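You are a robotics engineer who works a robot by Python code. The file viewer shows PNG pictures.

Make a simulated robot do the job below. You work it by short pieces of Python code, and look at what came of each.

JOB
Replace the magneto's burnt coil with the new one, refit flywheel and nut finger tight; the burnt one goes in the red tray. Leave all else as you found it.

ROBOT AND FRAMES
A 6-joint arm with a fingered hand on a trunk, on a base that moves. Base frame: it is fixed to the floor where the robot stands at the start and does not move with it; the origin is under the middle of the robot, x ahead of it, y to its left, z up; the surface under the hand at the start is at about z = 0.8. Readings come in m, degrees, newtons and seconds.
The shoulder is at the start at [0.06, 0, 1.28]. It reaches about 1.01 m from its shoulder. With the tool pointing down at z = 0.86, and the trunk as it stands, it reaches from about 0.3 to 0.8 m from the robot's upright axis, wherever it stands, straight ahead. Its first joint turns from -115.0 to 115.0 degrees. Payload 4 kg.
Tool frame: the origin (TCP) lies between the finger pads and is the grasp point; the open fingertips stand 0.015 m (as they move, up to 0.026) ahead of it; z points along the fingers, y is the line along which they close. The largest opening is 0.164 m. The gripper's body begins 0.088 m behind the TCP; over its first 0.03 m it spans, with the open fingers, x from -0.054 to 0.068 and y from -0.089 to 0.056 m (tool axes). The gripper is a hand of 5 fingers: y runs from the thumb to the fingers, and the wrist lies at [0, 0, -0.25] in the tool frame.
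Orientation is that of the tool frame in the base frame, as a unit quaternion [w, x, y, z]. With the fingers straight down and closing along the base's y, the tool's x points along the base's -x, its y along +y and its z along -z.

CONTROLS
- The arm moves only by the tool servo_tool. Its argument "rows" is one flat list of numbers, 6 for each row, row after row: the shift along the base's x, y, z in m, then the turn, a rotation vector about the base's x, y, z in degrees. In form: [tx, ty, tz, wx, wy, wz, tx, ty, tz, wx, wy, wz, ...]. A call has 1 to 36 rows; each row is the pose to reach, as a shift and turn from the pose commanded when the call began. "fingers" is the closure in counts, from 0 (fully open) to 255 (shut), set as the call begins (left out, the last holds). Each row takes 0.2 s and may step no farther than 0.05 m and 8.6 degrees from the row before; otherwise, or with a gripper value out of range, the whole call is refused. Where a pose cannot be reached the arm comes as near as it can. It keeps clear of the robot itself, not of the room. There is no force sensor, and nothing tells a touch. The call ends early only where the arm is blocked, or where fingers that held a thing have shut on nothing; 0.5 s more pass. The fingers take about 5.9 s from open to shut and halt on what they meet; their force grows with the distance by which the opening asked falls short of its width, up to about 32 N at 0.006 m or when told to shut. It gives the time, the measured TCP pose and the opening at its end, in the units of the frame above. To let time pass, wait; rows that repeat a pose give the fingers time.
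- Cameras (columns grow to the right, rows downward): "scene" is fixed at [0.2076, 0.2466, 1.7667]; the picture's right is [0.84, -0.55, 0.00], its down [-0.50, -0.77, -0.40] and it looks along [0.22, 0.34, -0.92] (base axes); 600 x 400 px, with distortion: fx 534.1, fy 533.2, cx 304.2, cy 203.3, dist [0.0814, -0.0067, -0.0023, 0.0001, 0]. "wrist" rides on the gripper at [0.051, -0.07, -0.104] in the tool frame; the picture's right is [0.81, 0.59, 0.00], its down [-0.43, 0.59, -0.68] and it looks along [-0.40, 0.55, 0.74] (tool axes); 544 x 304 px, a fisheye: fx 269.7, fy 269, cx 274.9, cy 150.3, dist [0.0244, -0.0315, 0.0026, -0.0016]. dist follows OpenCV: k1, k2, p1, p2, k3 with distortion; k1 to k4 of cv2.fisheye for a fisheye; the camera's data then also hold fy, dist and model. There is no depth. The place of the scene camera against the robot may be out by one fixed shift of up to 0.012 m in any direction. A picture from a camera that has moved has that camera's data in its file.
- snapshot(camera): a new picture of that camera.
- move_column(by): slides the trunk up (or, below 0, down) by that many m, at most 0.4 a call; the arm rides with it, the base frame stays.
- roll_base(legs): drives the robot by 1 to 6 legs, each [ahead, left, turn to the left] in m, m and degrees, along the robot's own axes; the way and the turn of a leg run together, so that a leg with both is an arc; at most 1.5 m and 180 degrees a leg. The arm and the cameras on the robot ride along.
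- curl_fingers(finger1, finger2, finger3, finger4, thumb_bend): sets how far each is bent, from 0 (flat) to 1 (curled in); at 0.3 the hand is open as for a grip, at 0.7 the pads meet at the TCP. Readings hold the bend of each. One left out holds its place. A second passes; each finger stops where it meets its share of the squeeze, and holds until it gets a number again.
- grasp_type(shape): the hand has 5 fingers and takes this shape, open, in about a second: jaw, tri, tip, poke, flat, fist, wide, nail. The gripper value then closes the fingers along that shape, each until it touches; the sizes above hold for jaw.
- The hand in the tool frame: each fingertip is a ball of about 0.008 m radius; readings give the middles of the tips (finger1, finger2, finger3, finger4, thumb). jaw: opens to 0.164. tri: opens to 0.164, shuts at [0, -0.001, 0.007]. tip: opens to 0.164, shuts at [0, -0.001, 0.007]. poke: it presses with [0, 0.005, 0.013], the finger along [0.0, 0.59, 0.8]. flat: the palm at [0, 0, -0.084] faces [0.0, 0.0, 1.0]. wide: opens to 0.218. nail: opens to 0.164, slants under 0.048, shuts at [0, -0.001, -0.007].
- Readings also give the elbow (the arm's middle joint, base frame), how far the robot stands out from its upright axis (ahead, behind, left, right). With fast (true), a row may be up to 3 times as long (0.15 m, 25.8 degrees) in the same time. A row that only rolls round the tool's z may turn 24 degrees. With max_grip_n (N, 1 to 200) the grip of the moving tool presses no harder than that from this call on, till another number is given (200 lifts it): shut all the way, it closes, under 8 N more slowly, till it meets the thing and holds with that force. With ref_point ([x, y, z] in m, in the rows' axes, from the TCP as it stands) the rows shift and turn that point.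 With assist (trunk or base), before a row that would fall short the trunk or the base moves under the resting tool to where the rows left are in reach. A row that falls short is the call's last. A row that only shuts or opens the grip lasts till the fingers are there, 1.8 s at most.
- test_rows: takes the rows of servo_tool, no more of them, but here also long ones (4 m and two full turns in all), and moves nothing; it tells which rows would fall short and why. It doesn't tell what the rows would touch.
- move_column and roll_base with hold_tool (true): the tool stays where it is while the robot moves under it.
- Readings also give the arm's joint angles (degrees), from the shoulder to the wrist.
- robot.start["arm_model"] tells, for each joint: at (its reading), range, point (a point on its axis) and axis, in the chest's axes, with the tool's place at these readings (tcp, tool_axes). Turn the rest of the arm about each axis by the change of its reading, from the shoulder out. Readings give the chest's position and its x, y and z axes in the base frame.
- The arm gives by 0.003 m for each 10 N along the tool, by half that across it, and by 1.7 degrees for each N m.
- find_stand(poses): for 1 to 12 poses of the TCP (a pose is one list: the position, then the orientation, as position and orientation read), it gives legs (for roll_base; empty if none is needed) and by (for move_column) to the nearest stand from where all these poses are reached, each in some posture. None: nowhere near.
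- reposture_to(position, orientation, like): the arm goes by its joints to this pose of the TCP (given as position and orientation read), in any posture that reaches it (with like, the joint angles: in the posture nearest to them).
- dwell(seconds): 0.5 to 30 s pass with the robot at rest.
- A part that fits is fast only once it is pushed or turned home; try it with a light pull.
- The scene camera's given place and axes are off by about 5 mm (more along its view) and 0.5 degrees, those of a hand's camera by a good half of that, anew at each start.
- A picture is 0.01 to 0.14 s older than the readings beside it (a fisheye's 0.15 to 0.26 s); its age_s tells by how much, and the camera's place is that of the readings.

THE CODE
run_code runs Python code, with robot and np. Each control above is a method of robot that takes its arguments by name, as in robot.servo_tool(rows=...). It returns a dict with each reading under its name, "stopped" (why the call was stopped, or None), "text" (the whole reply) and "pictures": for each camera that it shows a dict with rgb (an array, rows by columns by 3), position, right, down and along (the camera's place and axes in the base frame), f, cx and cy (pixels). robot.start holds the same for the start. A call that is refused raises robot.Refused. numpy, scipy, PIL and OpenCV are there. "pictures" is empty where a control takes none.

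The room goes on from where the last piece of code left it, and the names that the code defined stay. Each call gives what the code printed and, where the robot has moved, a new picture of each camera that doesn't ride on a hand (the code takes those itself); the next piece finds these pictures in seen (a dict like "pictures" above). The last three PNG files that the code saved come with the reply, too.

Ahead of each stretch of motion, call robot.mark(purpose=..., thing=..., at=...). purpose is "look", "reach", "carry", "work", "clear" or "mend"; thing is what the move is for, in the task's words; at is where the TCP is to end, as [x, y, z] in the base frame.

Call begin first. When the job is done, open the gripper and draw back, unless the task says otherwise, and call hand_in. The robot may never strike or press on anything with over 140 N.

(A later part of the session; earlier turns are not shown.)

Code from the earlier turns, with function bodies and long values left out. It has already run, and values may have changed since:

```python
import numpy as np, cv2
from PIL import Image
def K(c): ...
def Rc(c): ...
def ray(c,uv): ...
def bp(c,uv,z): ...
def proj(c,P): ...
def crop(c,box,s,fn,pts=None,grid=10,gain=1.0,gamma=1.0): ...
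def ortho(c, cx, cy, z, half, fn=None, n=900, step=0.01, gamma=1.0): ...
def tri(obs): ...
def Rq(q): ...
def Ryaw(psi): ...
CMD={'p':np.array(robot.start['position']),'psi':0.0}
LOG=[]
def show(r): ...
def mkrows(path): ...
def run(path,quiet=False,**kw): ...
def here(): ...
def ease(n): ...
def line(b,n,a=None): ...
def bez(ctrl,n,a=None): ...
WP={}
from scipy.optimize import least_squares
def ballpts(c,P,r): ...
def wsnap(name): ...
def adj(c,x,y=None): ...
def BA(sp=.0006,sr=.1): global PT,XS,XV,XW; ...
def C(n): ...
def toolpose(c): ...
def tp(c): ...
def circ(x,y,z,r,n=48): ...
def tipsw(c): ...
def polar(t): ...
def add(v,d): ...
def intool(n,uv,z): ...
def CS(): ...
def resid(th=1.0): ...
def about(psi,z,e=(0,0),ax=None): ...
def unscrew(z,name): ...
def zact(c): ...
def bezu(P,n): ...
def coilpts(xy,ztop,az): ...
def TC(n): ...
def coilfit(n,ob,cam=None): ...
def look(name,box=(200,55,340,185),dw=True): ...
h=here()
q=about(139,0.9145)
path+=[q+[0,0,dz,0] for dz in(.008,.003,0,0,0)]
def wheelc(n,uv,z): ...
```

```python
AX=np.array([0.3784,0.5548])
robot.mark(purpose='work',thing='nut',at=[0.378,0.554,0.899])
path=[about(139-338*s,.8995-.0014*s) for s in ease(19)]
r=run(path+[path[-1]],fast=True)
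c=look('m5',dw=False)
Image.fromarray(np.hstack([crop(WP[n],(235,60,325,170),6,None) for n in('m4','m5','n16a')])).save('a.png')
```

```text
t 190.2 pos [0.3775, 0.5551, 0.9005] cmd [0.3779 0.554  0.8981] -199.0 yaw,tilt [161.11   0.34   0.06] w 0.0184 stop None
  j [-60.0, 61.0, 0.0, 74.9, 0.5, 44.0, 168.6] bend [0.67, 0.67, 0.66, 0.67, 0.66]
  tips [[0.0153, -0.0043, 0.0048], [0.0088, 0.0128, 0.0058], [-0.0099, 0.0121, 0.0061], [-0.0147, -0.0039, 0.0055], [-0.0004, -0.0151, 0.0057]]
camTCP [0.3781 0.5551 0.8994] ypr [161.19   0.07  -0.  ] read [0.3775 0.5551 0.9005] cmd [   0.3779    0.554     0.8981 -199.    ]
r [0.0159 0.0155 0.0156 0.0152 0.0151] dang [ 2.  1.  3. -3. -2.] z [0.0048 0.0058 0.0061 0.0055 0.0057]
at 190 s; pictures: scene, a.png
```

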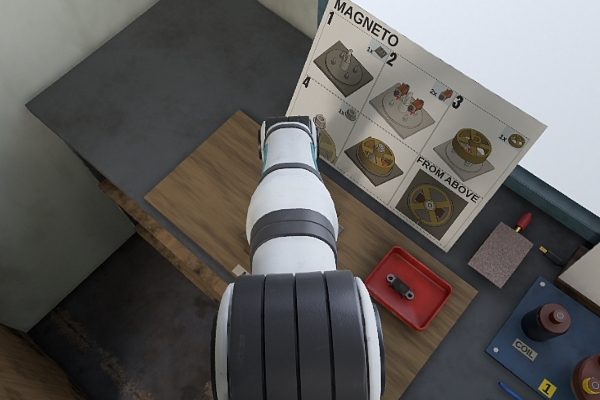

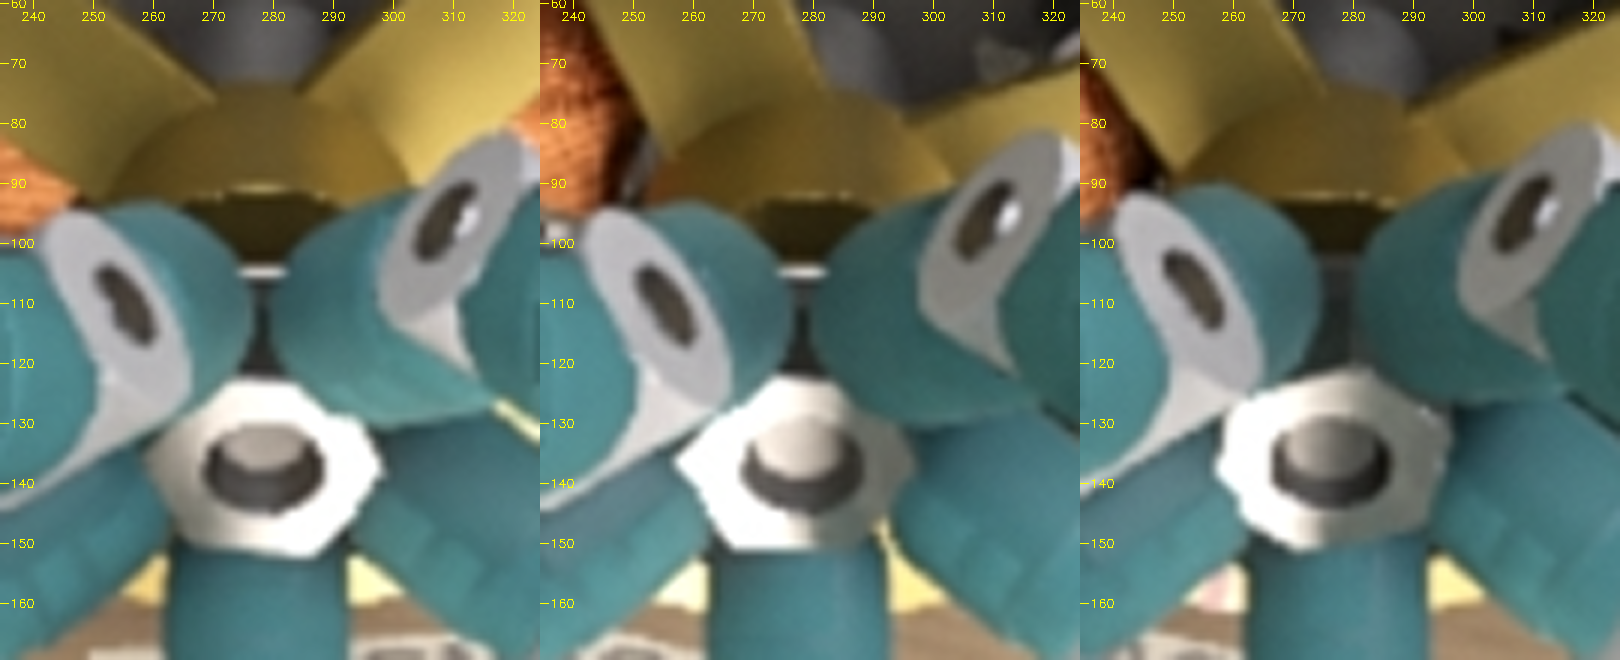

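```python
def regrip(z,psi=139,force=9,close=240):
    p0=CMD['psi']
    run([about(p0,z)]*2,fingers=200,quiet=True)
    run(line(about(psi,z),max(2,int(np.ceil(abs(psi-p0)/18.9)))),quiet=True)
    r=run([here()],fingers=close,max_grip_n=force,quiet=True);polar(r['fingertips'])
def stroke(z,dpsi,name,n=None):
    p0=CMD['psi'];n=n or int(np.ceil(dpsi/18.9))
    path=[about(p0-dpsi*s,z-.0015*dpsi/360*s) for s in ease(n)]
    r=run(path+[path[-1]],fast=True,quiet=True);polar(r['fingertips'])
    c=wsnap(name);tp(c)
for z,nm in((.8992,'m6'),(.8978,'m7')):
    robot.mark(purpose='work',thing='nut',at=[0.378,0.554,z-.0014])
    regrip(z);stroke(z,338,nm)
Image.fromarray(np.hstack([crop(WP[n],(235,60,325,170),6,None) for n in('m6','m7','n9')])).save('a.png')
```

```text
r [0.017  0.0164 0.0137 0.0163 0.0163] dang [-0.  2. -4. -1.  2.] z [0.0072 0.0068 0.0059 0.0039 0.0059]
r [0.0152 0.0164 0.0131 0.015  0.0163] dang [ 1.  2. -1.  2.  2.] z [0.0063 0.0068 0.0064 0.0065 0.0059]
camTCP [0.378  0.5541 0.8984] ypr [160.98   0.2   -0.17] read [0.3779 0.5541 0.8992] cmd [   0.3779    0.554     0.8978 -199.    ]
r [0.0161 0.0145 0.0165 0.0161 0.0166] dang [ 0.  2. -2. -1. -1.] z [0.0056 0.0058 0.0056 0.0071 0.0068]
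r [0.0149 0.0134 0.0146 0.016  0.0166] dang [-3.  1.  0.  2. -1.] z [0.0063 0.0054 0.0054 0.0059 0.0068]
camTCP [0.379  0.554  0.8982] ypr [161.02  -0.17  -0.27] read [0.3775 0.555  0.898 ] cmd [   0.3779    0.554     0.8964 -199.    ]
at 211 s; pictures: scene, a.png
```

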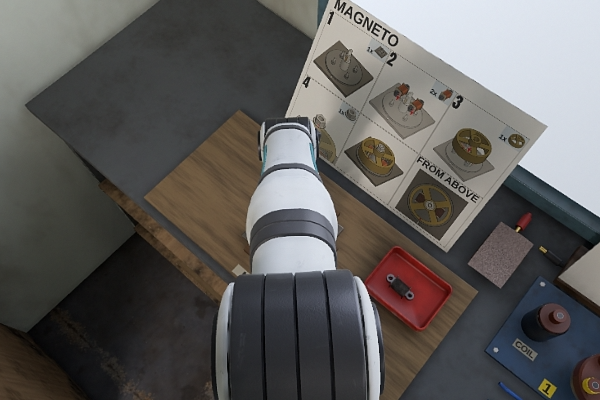

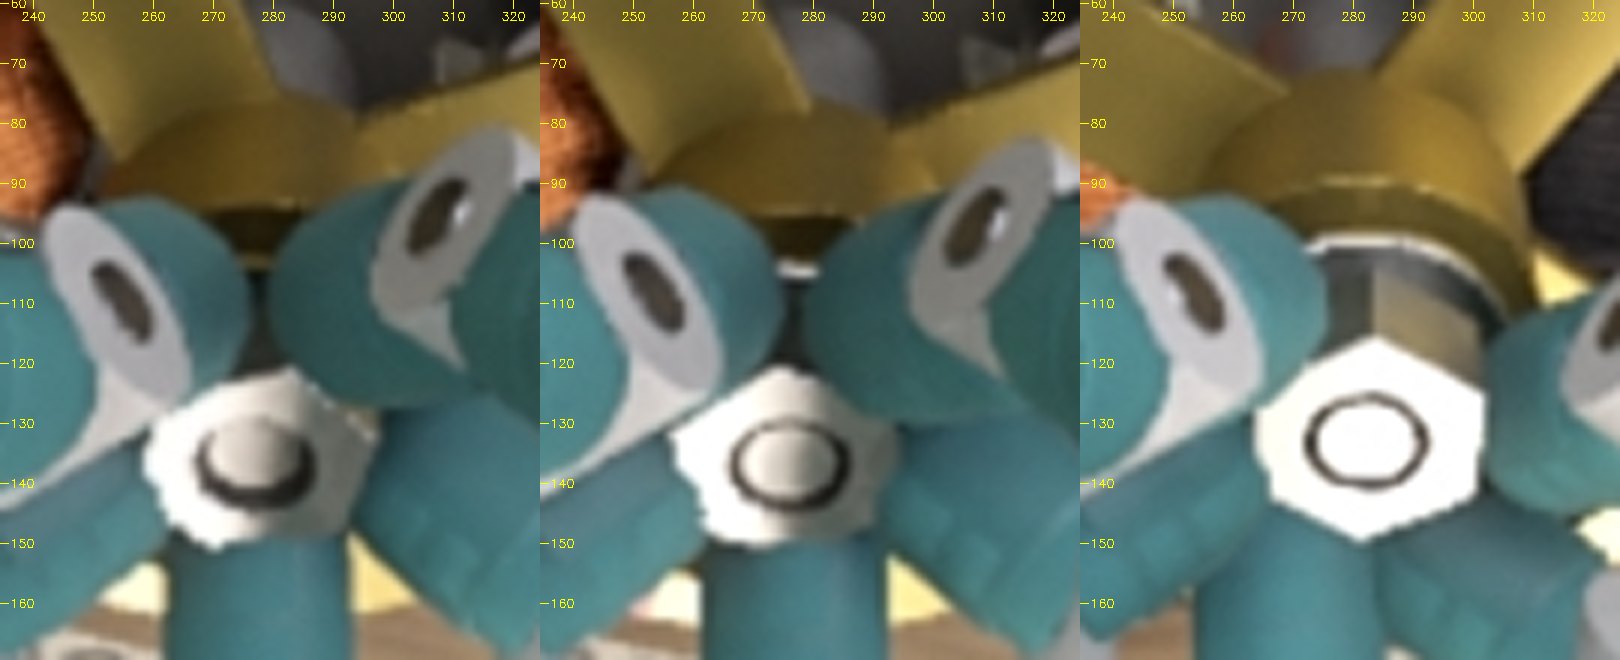

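```python
def twist(c):
    t=np.array(c['tips']);return ((np.degrees(np.arctan2(t[:4,1],t[:4,0]))-np.array([-18,54,126,198])+180)%360-180).mean()
robot.mark(purpose='work',thing='nut',at=[0.378,0.554,.8955])
regrip(.8968);stroke(.8968,260,'m8')
names=['m8']
if abs(twist(WP['m8']))<6:
    stroke(.8957,78,'m9');names.append('m9')
Image.fromarray(np.hstack([crop(WP[n],(235,60,325,170),6,None) for n in names+['n4']])).save('a.png')
```

```text
r [0.0154 0.0165 0.0162 0.0162 0.0147] dang [-1. -4.  2.  1. -2.] z [0.0058 0.006  0.0076 0.0057 0.0058]
r [0.0154 0.0165 0.0167 0.0144 0.0147] dang [-1. -4. -1.  3. -2.] z [0.0058 0.006  0.0072 0.0053 0.0058]
camTCP [0.3766 0.5558 0.895 ] ypr [-121.02   -0.1     0.4 ] read [0.3765 0.5542 0.8965] cmd [   0.3779    0.554     0.8957 -121.    ]
r [0.0146 0.0163 0.0171 0.0155 0.0147] dang [ 4.  3.  1. -2. -2.] z [0.0062 0.0061 0.0058 0.0059 0.0058]
camTCP [0.3781 0.5545 0.8956] ypr [161.09  -0.2    0.3 ] read [0.3783 0.555  0.8966] cmd [   0.3779    0.554     0.8954 -199.    ]
at 223 s; pictures: scene, a.png
```

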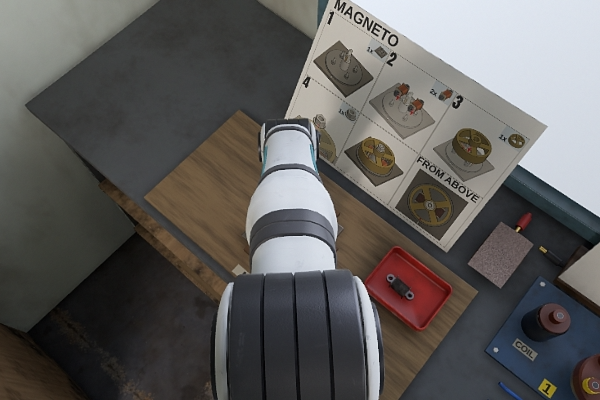

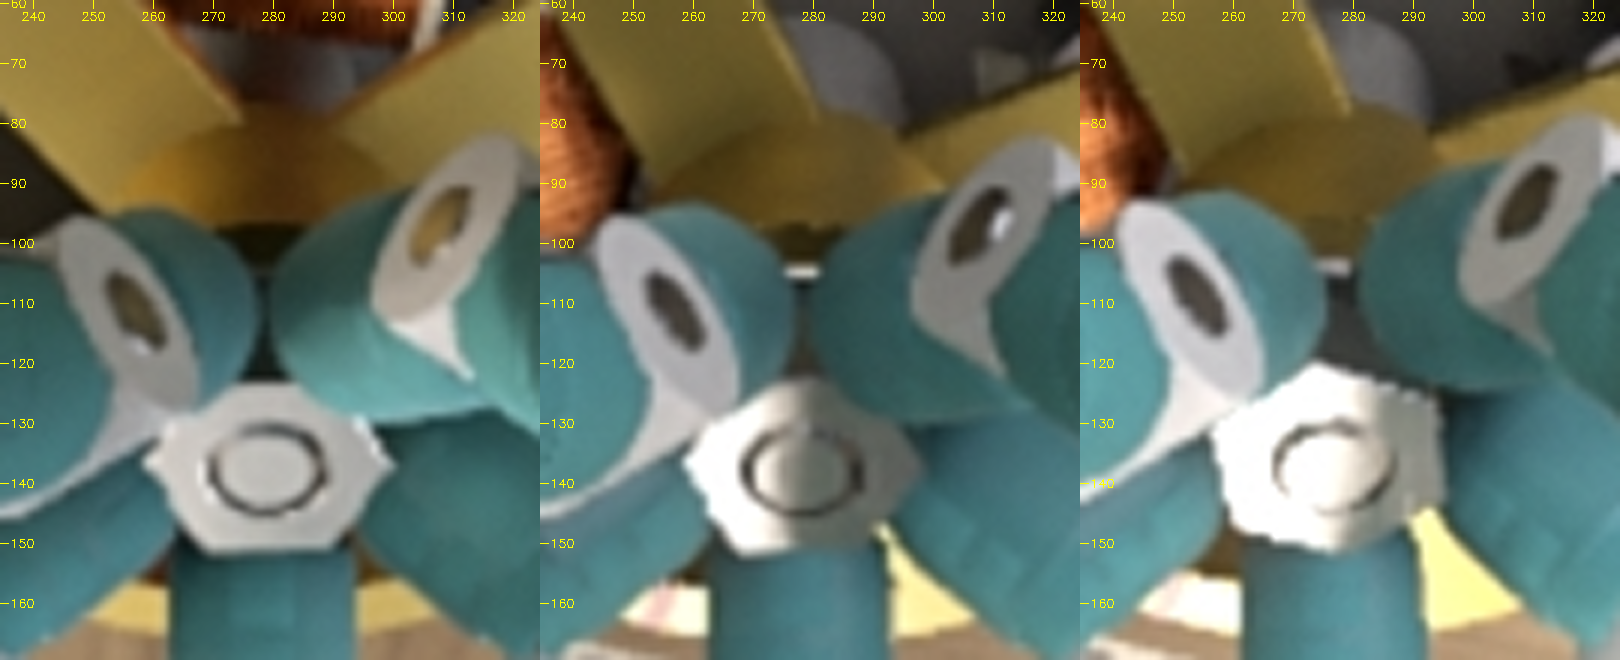

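```python
robot.mark(purpose='work',thing='nut',at=[0.378,0.554,.8952])
regrip(.8956,psi=100,force=14)
c=wsnap('q0');names=['q0']
for i in range(1,8):
    stroke(CMD['p'][2],25,'q%d'%i,n=2);names.append('q%d'%i)
    if abs(twist(WP[names[-1]]))>7 or LOG[-1]['stopped']: break
def strip(names,fn='a.png',box=(245,85,315,165),s=6):
    ims=[crop(WP[n],box,s,None) for n in names]
    while len(ims)%4 and len(ims)>4: ims.append(ims[0]*0)
    Image.fromarray(np.vstack([np.hstack(ims[i:i+4]) for i in range(0,len(ims),4)])).save(fn)
strip(names)
```

```text
r [0.0178 0.0173 0.0181 0.0198 0.0162] dang [-1.  1.  0.  0. -3.] z [0.0087 0.0081 0.0069 0.0068 0.0078]
r [0.0181 0.0177 0.0188 0.0192 0.0162] dang [-16. -14. -17. -16.  -3.] z [0.0073 0.0072 0.0071 0.007  0.0078]
camTCP [0.3772 0.5534 0.8956] ypr [75.31  0.38 -0.39] read [0.3776 0.5552 0.8966] cmd [ 0.3779  0.554   0.8955 75.    ]
at 230 s; pictures: scene, a.png
```

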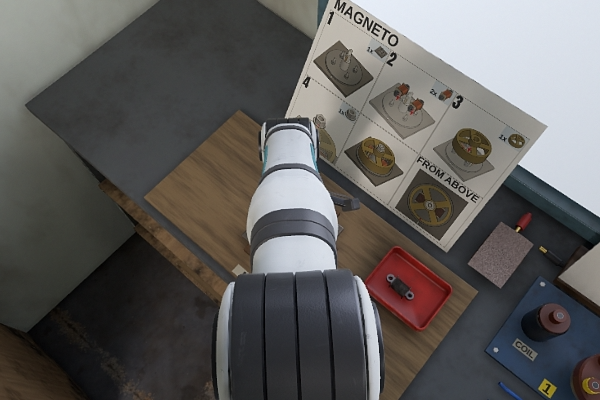

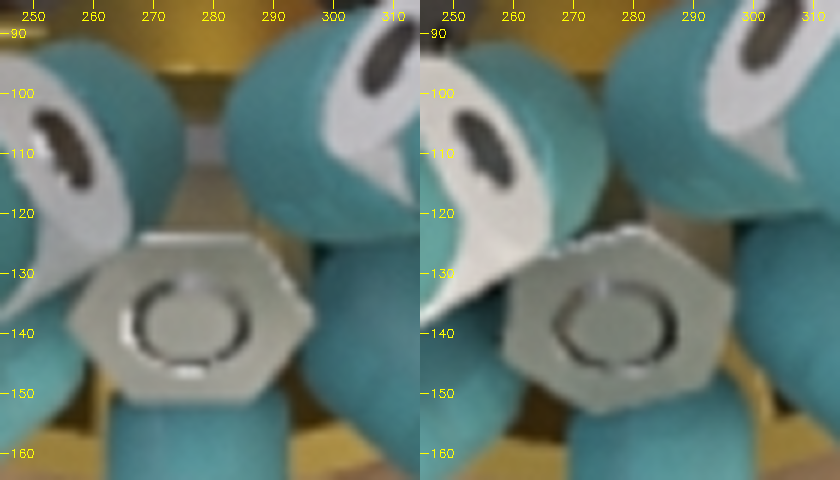

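```python
robot.mark(purpose='mend',thing='nut',at=[0.378,0.554,.8973])
q=about(75,.8974)
r=run([here(),here(),q,q],fingers=203,quiet=True);polar(r['fingertips'])
c=wsnap('r00');tp(c)
r=run([q],fingers=240,max_grip_n=12,quiet=True);polar(r['fingertips'])
c=wsnap('r0');tp(c)
strip(['q0','q1','r00','r0'])
```

```text
r [0.0254 0.0244 0.0242 0.0253 0.0241] dang [ 1. -0. -0.  1.  0.] z [0.007  0.0078 0.0064 0.0073 0.0065]
camTCP [0.3769 0.5538 0.896 ] ypr [75.1   0.31 -0.33] read [0.3794 0.5542 0.8975] cmd [ 0.3779  0.554   0.8974 75.    ]
r [0.0149 0.0166 0.0165 0.015  0.0142] dang [-5.  3. -0.  0.  2.] z [0.0066 0.0053 0.0064 0.0063 0.006 ]
camTCP [0.3778 0.553  0.8961] ypr [75.18  0.32 -0.22] read [0.3779 0.5559 0.8959] cmd [ 0.3779  0.554   0.8974 75.    ]
at 233 s; pictures: scene, a.png
```

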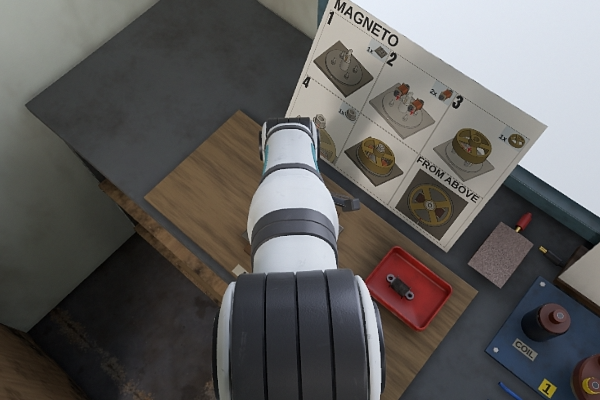

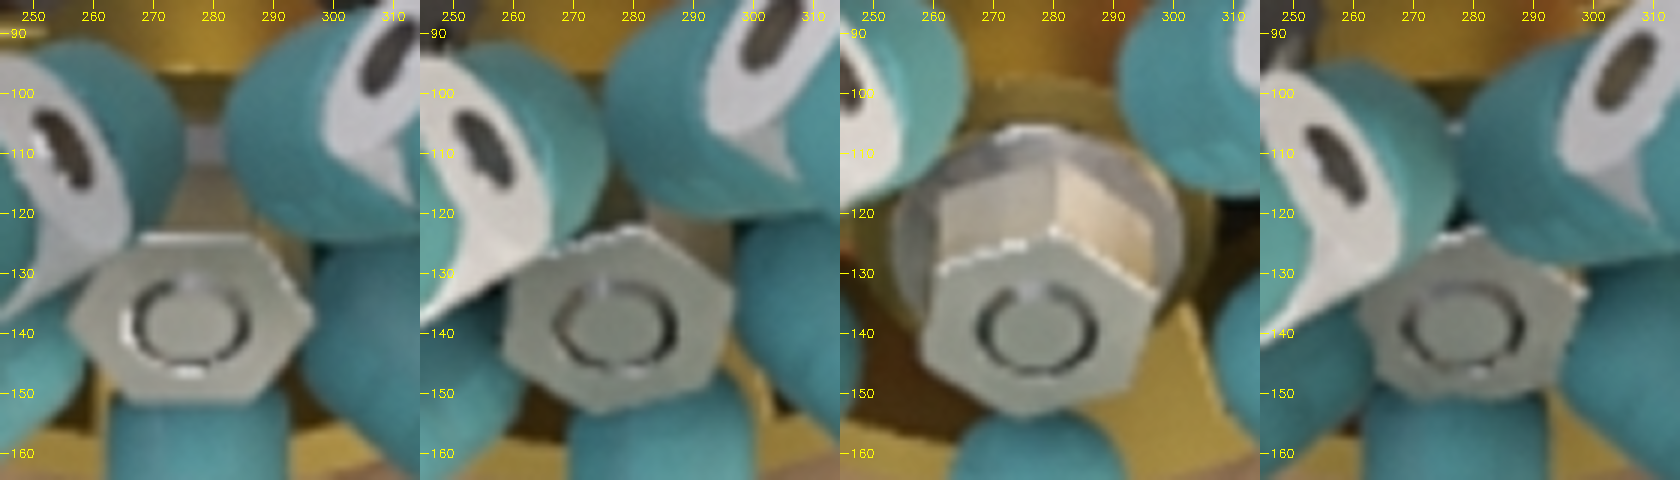

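```python
print(CMD)
print(list(WP.keys()))
strip(['n3','n4','r0'])
```

```text
{'p': array([0.3779, 0.554 , 0.8974]), 'psi': 75.0}
['n1', 'n1b', 'n2', 'w0', 'n3', 'n4', 'n5', 'n5b', 'n6', 'n7', 'n80', 'n81', 'n9', 'n10', 'n11', 'n12', 'n13', 'n14a', 'n14', 'n15', 'n16a', 'n16', 'n17a', 'n17', 'p1', 'p2', 'p3', 'f1', 'f2', 'f3', 'f4', 'f5', 'f6', 'b1', 'b2', 'b3', 'b4', 'b5', 'b6', 'b7', 'b7b', 'b8', 'b9', 'b10', 'b11', 'b12', 'b13', 'b14', 'b15', 'b16', 'b17', 'b18', 'b19', 'b20', 't1', 't2', 't3', 'g1', 'g2', 'g3', 'g4', 'g5', 'g6', 'g7', 'g8', 'h1', 'h2', 'h3', 'h4', 'm1', 'm2', 'm3', 'm4', 'm5', 'm6', 'm7', 'm8', 'm9', 'q0', 'q1', 'r00', 'r0']
at 233 s; pictures: a.png
```

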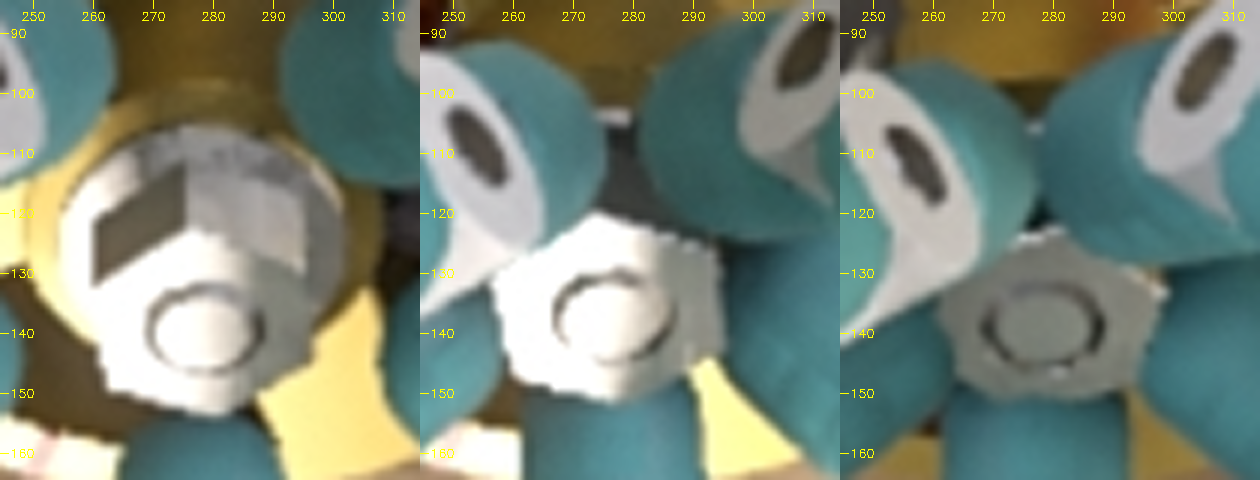

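```python
robot.mark(purpose='work',thing='nut',at=[0.3779,0.554,0.897])
names=['r0']
for i in range(3):
    nm=f'r{i+1}'
    stroke(CMD['p'][2],30,nm,n=2)
    names.append(nm)
    print('psi',CMD['psi'],'twist',twist(WP[nm]))
    if twist(WP[nm])<-10: break
strip(names)
```

```text
r [0.0149 0.0157 0.0165 0.015  0.0148] dang [-5.  2. -0.  0.  1.] z [0.0066 0.0055 0.0064 0.0063 0.006 ]
camTCP [0.3767 0.5545 0.897 ] ypr [44.85  0.25 -0.32] read [0.3774 0.5557 0.8958] cmd [ 0.3779  0.554   0.8973 45.    ]
psi 45.0 twist -0.7951438245195632
r [0.0143 0.0166 0.0156 0.0139 0.0138] dang [-3. -1. -0. -3. -1.] z [0.0066 0.0067 0.0059 0.0056 0.0053]
camTCP [0.3781 0.5531 0.8952] ypr [14.94  0.43 -0.19] read [0.3787 0.5546 0.8959] cmd [ 0.3779  0.554   0.8971 15.    ]
psi 15.0 twist -1.7096189292047441
r [0.0164 0.0165 0.0146 0.0145 0.0151] dang [  5. -11. -12.  -7.  -4.] z [0.0058 0.0057 0.0063 0.0065 0.0057]
camTCP [0.3769 0.555  0.8965] ypr [-14.75   0.48  -0.08] read [0.3791 0.5546 0.8958] cmd [  0.3779   0.554    0.897  -15.    ]
psi -15.0 twist -6.510670720685468
at 236 s; pictures: scene, a.png
```

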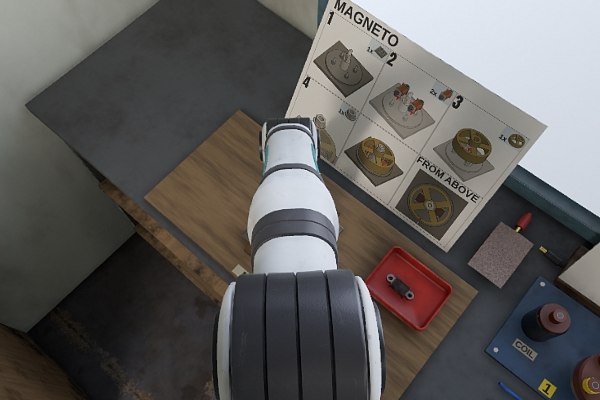

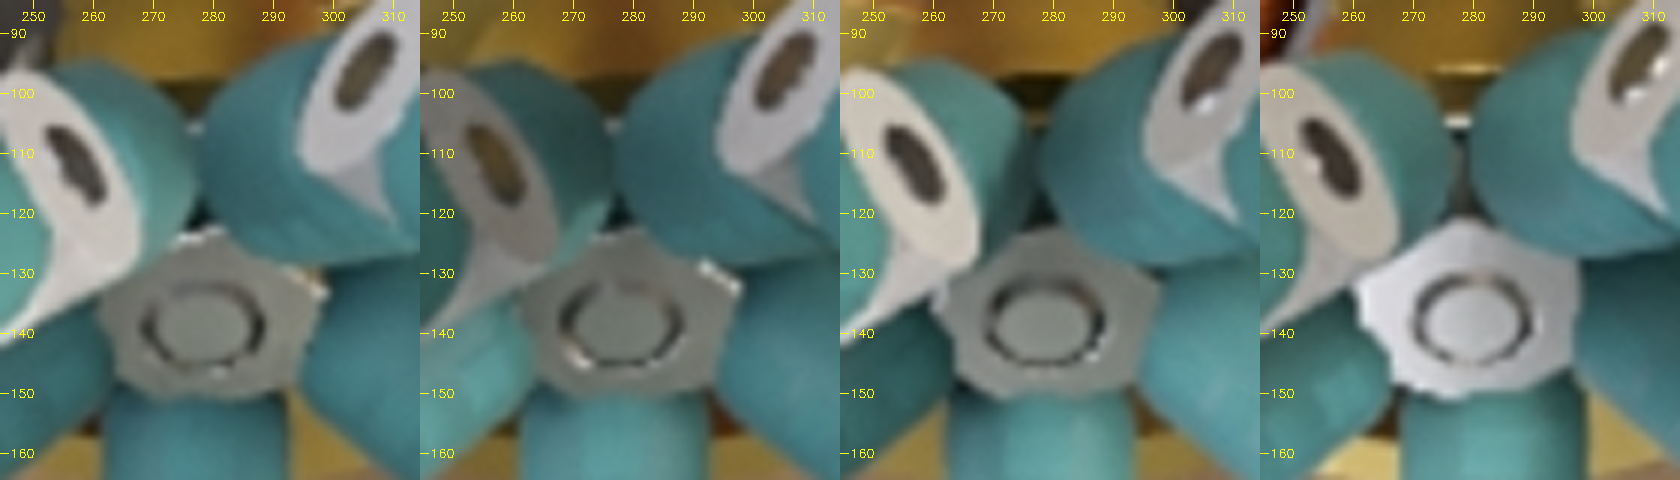

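```python
names=['r2','r3']
for i in range(2):
    nm=f'r{i+4}'
    stroke(CMD['p'][2],20,nm,n=2)
    names.append(nm)
    print('psi',CMD['psi'],'twist',twist(WP[nm]))
    if twist(WP[nm])<-22: break
strip(names)
Image.fromarray(np.vstack([WP['r3']['rgb'],WP[names[-1]]['rgb']])).resize((1088,1216)).save('b.png')
```

```text
r [0.0149 0.0158 0.0154 0.0162 0.0148] dang [  2. -10.  -9. -12.   0.] z [0.0065 0.0058 0.0067 0.006  0.0052]
camTCP [0.3756 0.5555 0.8955] ypr [-34.55   0.16   0.01] read [0.3781 0.5552 0.8974] cmd [  0.3779   0.554    0.8969 -35.    ]
psi -35.0 twist -7.2160637934659775
r [0.0126 0.0143 0.018  0.0163 0.014 ] dang [  2.  -3. -13.  38.  -2.] z [0.0052 0.0049 0.0064 0.0046 0.0057]
camTCP [0.3742 0.5574 0.8973] ypr [-54.6   -0.14   0.37] read [0.3747 0.5565 0.8988] cmd [  0.3779   0.554    0.8969 -55.    ]
psi -55.0 twist 5.84204510561942
at 238 s; pictures: scene, a.png, b.png
```

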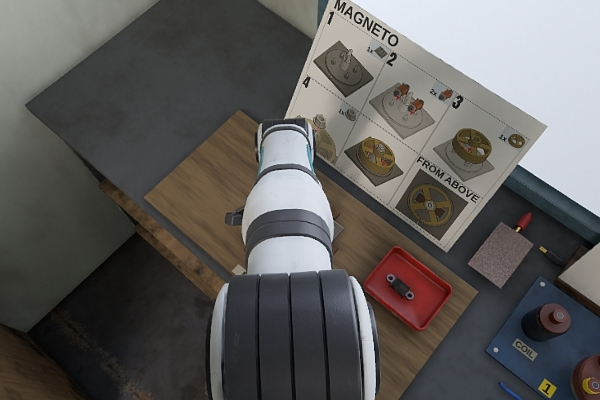

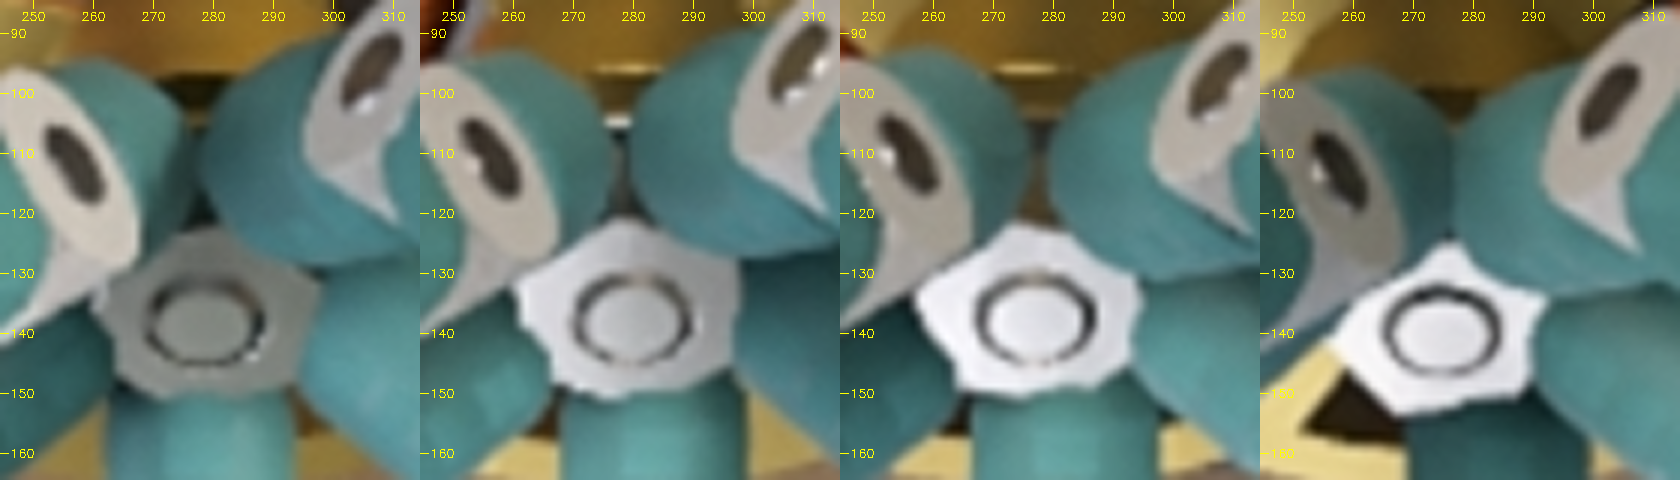

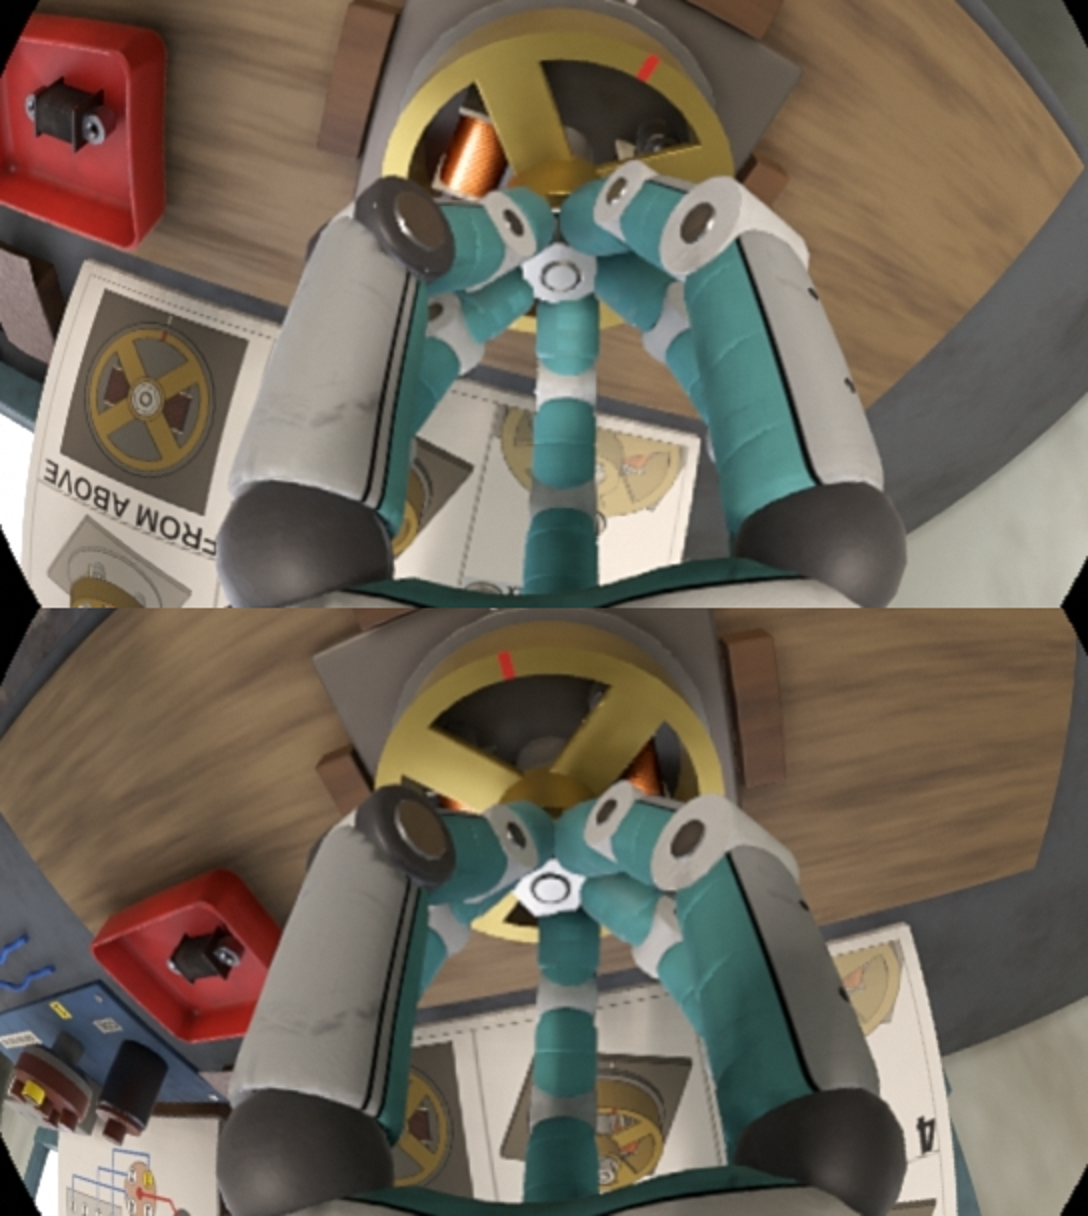

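```python
c=look('r5b',dw=False)
for r in LOG[-5:]:
    print(r['text'][:900]); print()
```

```text
camTCP [0.3742 0.5574 0.8973] ypr [-54.6   -0.14   0.37] read [0.3747 0.5565 0.8988] cmd [  0.3779   0.554    0.8969 -55.    ]
r [0.0126 0.0143 0.018  0.0163 0.014 ] dang [  2.  -3. -13.  38.  -2.] z [0.0052 0.0049 0.0064 0.0046 0.0057]
time_s: 234.2
position: [0.3774, 0.5557, 0.8958]
orientation: [-0.003, -0.381, 0.925, -0.001]
width: 0.0163
shape: jaw
bend: [0.67, 0.66, 0.66, 0.67, 0.66]
fingertips: [[0.0137, -0.0059, 0.0066], [0.0088, 0.013, 0.0055], [-0.0097, 0.0134, 0.0064], [-0.0142, -0.0047, 0.0063], [0.0003, -0.0148, 0.006]]
joint angles: [-60.1, 61.4, 0.0, 74.9, 0.1, 43.7, -74.7]
elbow: [0.2219, 0.2846, 1.4159]
joints allow a turn about the tool's z of: [240.0, -90.0]
trunk travel left (down, up): [-0.808, 0.182]
robot x, y, heading: [0.0001, 0.0033, -0.0]
stands out: [0.437, 0.308, 0.616, 0.308]
chest position: [0.0015, 0.0046, 1.279]
chest axes: [[1.0, -0.0002, -0.0013], [0.0002, 1.0, -0.0032], [0.0013, 0.0032, 1.0]]

time_s: 235.0
position: [0.3787, 0.5546, 0.8959]
orientation: [-0.002, -0.128, 0.992, 0.0]
width: 0.0161
shape: jaw
bend: [0.67, 0.66, 0.66, 0.67, 0.66]
fingertips: [[0.0134, -0.0051, 0.0066], [0.0099, 0.0133, 0.0067], [-0.0091, 0.0127, 0.0059], [-0.0134, -0.0036, 0.0056], [-0.0002, -0.0138, 0.0053]]
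joint angles: [-60.0, 61.4, 0.0, 74.9, 0.3, 43.7, -45.0]
elbow: [0.225, 0.2821, 1.4146]
joints allow a turn about the tool's z of: [210.0, -120.0]
trunk travel left (down, up): [-0.808, 0.182]
robot x, y, heading: [0.0001, 0.0033, -0.0]
stands out: [0.438, 0.308, 0.615, 0.308]
chest position: [0.001, 0.0046, 1.279]
chest axes: [[1.0, 0.0001, -0.001], [-0.0002, 1.0, -0.0032], [0.001, 0.0032, 1.0]]

time_s: 235.9
position: [0.3791, 0.5546, 0.8958]
orientation: [-0.003, 0.13, 0.992, -0.001]
width: 0.0162
shape: jaw
bend: [0.66, 0.66, 0.67, 0.67, 0.66]
fingertips: [[0.016, -0.0038, 0.0058], [0.0121, 0.0112, 0.0057], [-0.0059, 0.0134, 0.0063], [-0.0142, -0.0027, 0.0065], [-0.0011, -0.0151, 0.0057]]
joint angles: [-60.0, 61.4, 0.0, 74.8, 0.4, 43.8, -15.4]
elbow: [0.2241, 0.2835, 1.4151]
joints allow a turn about the tool's z of: [180.0, -150.0]
trunk travel left (down, up): [-0.808, 0.182]
robot x, y, heading: [0.0001, 0.0033, -0.0]
stands out: [0.438, 0.308, 0.616, 0.308]
chest position: [0.0012, 0.0047, 1.279]
chest axes: [[1.0, 0.0, -0.0011], [0.0, 1.0, -0.0032], [0.0011, 0.0032, 1.0]]

time_s: 237.0
position: [0.3781, 0.5552, 0.8974]
orientation: [0.003, 0.298, 0.954, -0.001]
width: 0.0163
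shape: jaw
bend: [0.67, 0.67, 0.67, 0.66, 0.66]
fingertips: [[0.0144, -0.004, 0.0065], [0.0114, 0.0109, 0.0058], [-0.0069, 0.0138, 0.0067], [-0.0161, -0.0018, 0.006], [0.0, -0.0148, 0.0052]]
joint angles: [-60.2, 61.3, 0.0, 75.1, -0.2, 43.5, 5.1]
elbow: [0.222, 0.2853, 1.4165]
joints allow a turn about the tool's z of: [160.0, -170.0]
trunk travel left (down, up): [-0.808, 0.182]
robot x, y, heading: [0.0001, 0.0034, -0.0]
stands out: [0.437, 0.308, 0.617, 0.308]
chest position: [0.0003, 0.0038, 1.2798]
chest axes: [[1.0, 0.0002, -0.001], [-0.0002, 1.0, -0.0037], [0.001, 0.0037, 1.0]]

time_s: 238.1
position: [0.3747, 0.5565, 0.8988]
orientation: [0.001, 0.46, 0.888, 0.003]
width: 0.0158
shape: jaw
bend: [0.69, 0.68, 0.65, 0.68, 0.66]
fingertips: [[0.0121, -0.0034, 0.0052], [0.009, 0.0111, 0.0049], [-0.0069, 0.0166, 0.0064], [-0.0092, -0.0134, 0.0046], [-0.0006, -0.014, 0.0057]]
joint angles: [-60.3, 61.1, 0.0, 75.3, 0.0, 43.1, 25.1]
elbow: [0.2238, 0.285, 1.4178]
joints allow a turn about the tool's z of: [140.0, -190.0]
trunk travel left (down, up): [-0.808, 0.182]
robot x, y, heading: [-0.0, 0.0033, -0.0]
stands out: [0.437, 0.308, 0.617, 0.308]
chest position: [-0.0008, 0.0053, 1.2788]
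chest axes: [[1.0, 0.0004, 0.0], [-0.0004, 1.0, -0.0037], [0.0, 0.0037, 1.0]]
at 238 s; pictures: a.png
```

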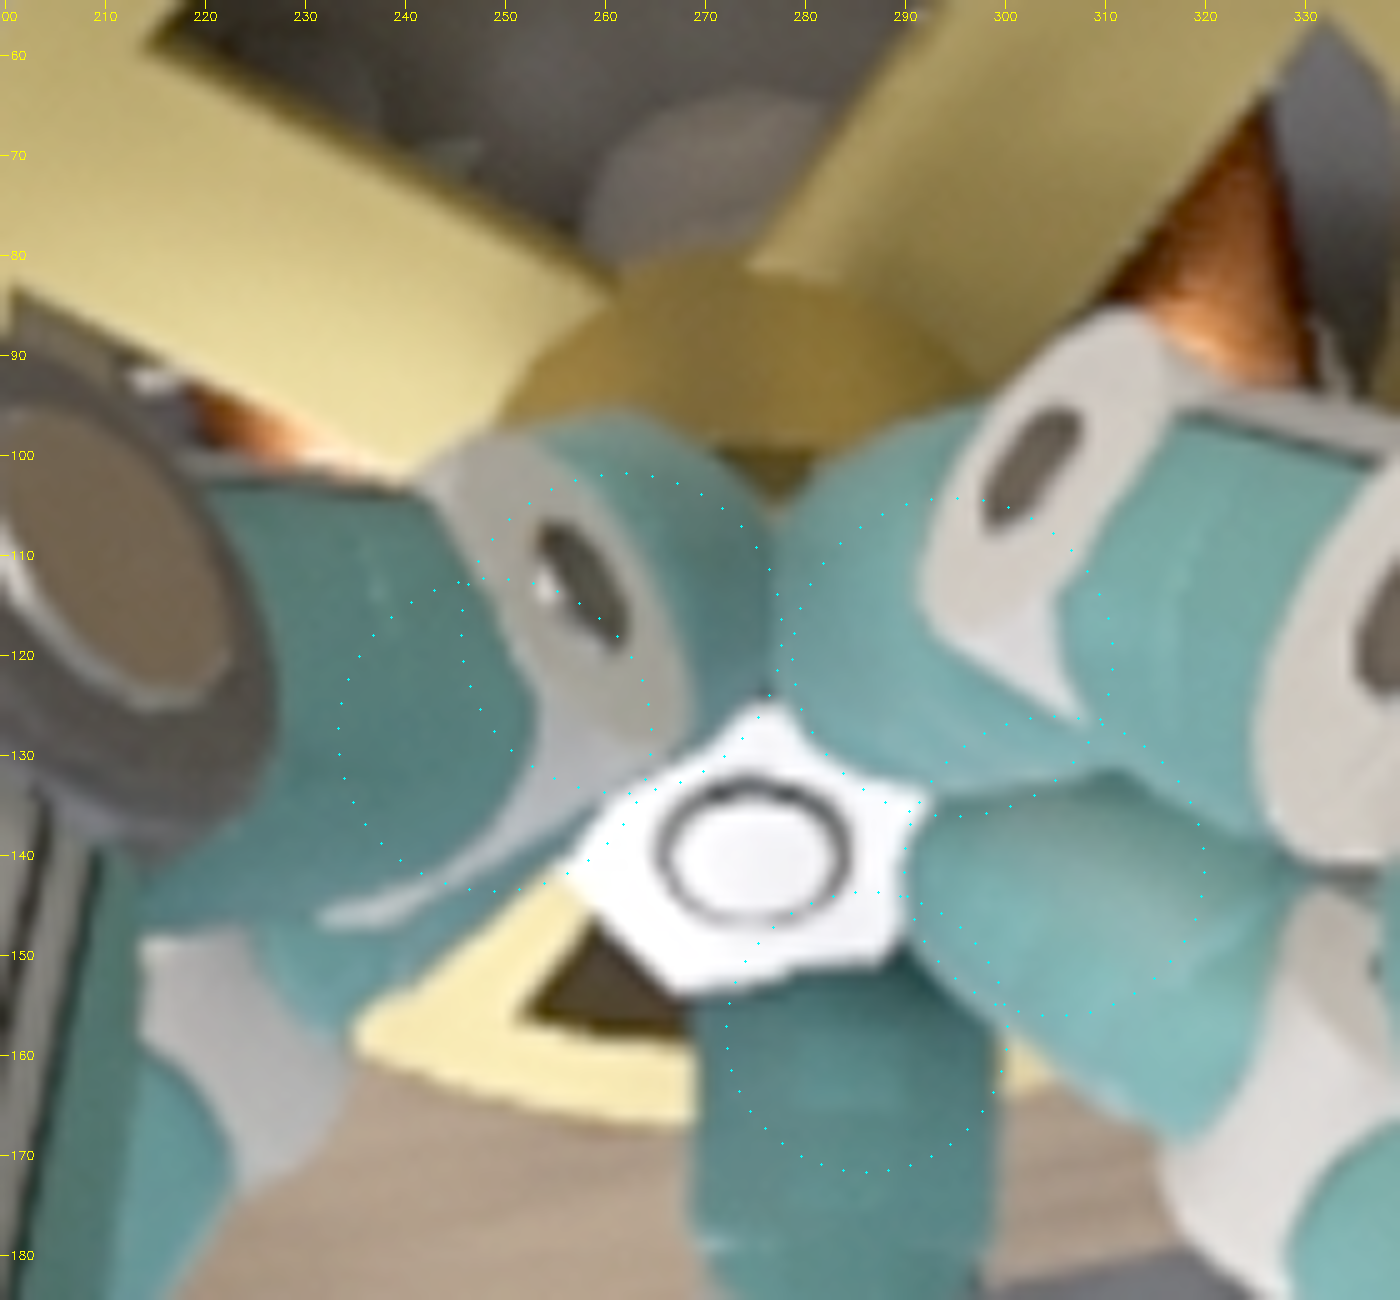

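```python
ims=[]
for n in ['n3','n4','r0','r1','r2','r3','r4','r5b']:
    a=ortho(C(n),AX[0],AX[1],0.8925,0.018,n=450,step=0).copy()
    cv2.putText(a,n+' psi %.0f'%WP[n]['cmd'][3] if 'cmd' in WP[n] else n,(5,20),0,.6,(255,255,0),2)
    ims.append(a)
Image.fromarray(np.vstack([np.hstack(ims[:4]),np.hstack(ims[4:])])).save('a.png')
```

```text
at 238 s; pictures: a.png
```

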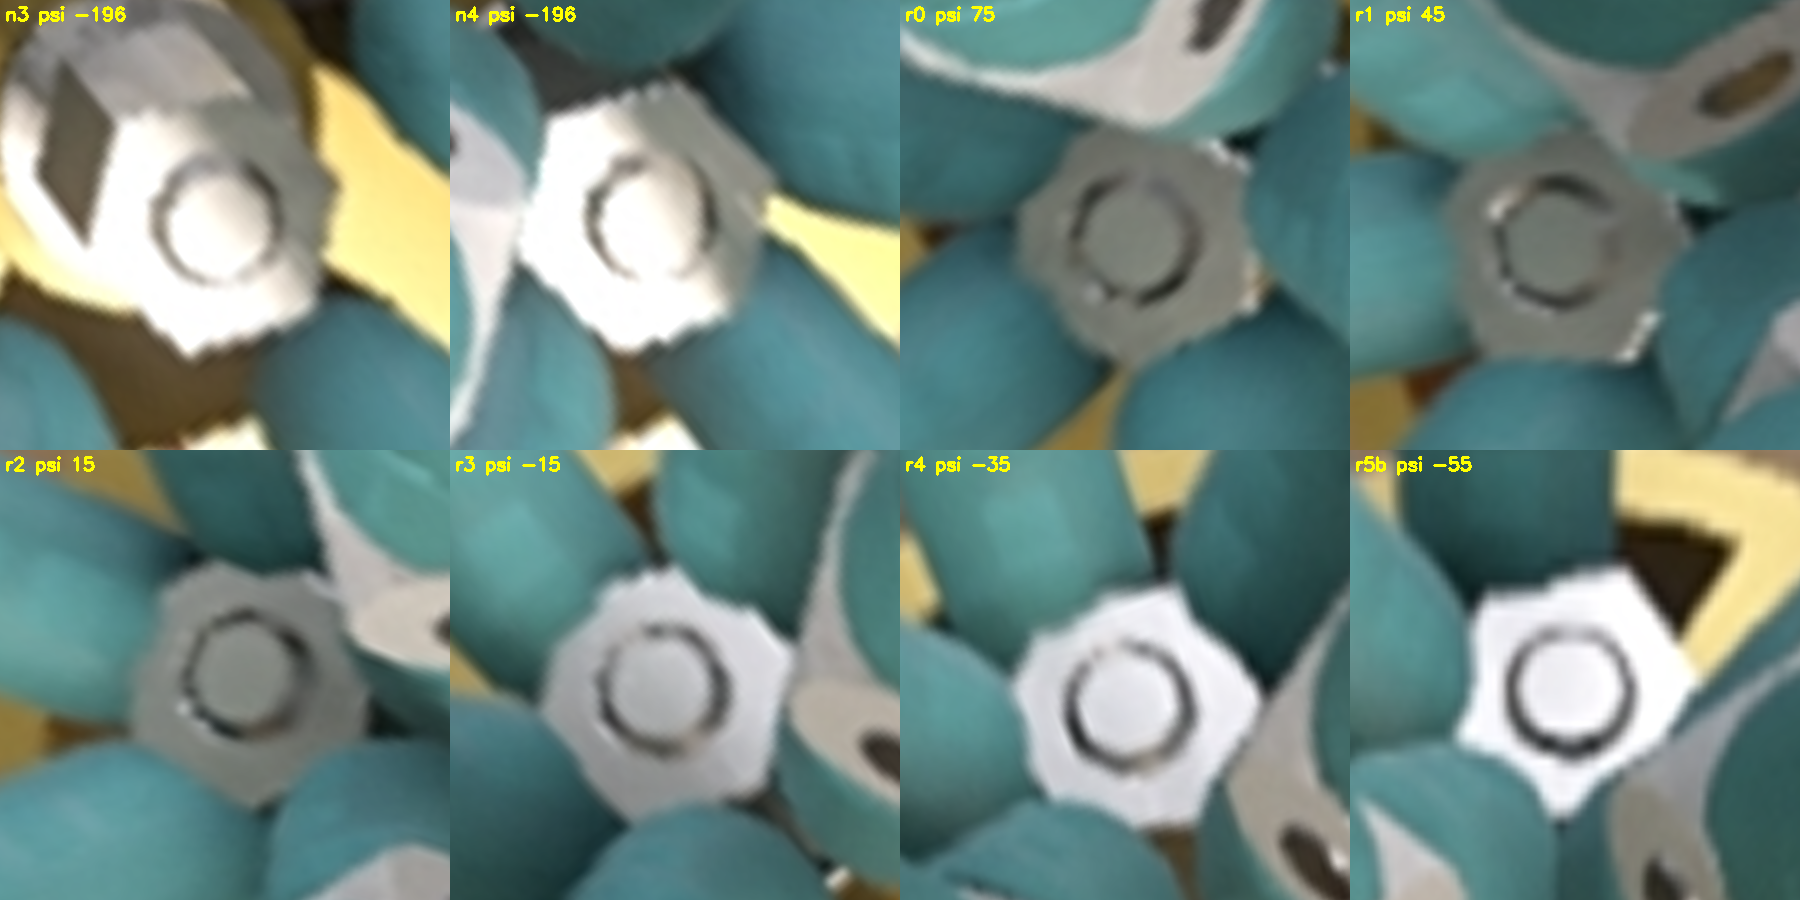

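```python
robot.mark(purpose='work',thing='nut',at=[0.3779,0.554,0.8972])
z=0.8972
run([about(-55,z)]*2,fingers=200,quiet=True)
run(line(about(-15,z),3)+[about(-15,z)] if isinstance(line(about(-15,z),3),list) else np.vstack([line(about(-15,z),3),about(-15,z)]),quiet=True)
c=wsnap('s0');tp(c);polar(c['tips'])
r=run([here()],fingers=240,max_grip_n=20,quiet=True);polar(r['fingertips'])
c=wsnap('s1');tp(c)
def ovs(names,fn='a.png'):
    ims=[]
    for n in names:
        a=ortho(C(n),AX[0],AX[1],0.8925,0.018,n=450,step=0).copy()
        cv2.putText(a,n+' psi %.0f'%WP[n]['cmd'][3],(5,20),0,.6,(255,255,0),2)
        ims.append(a)
    while len(ims)%4 and len(ims)>4: ims.append(ims[0]*0)
    Image.fromarray(np.vstack([np.hstack(ims[i:i+4]) for i in range(0,len(ims),4)])).save(fn)
ovs(['n3','r5b','s0','s1'])
strip(['n3','s0','s1'],fn='b.png',box=(240,85,320,165),s=7)
```

```text
camTCP [0.3782 0.5535 0.8972] ypr [-14.88   0.26  -0.12] read [0.3791 0.5539 0.8977] cmd [  0.3779   0.554    0.8972 -15.    ]
r [0.0257 0.0254 0.0255 0.025  0.0248] dang [ 0.  0. -1. -0.  0.] z [0.0059 0.0072 0.0057 0.0059 0.0055]
r [0.0158 0.0158 0.0157 0.0142 0.0148] dang [-6. -0.  1.  2. -2.] z [0.006  0.0067 0.0061 0.0054 0.0058]
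camTCP [0.3763 0.5541 0.8982] ypr [-14.81   0.14   0.05] read [0.3786 0.5542 0.8975] cmd [  0.3779   0.554    0.8972 -15.    ]
at 242 s; pictures: scene, a.png, b.png
```

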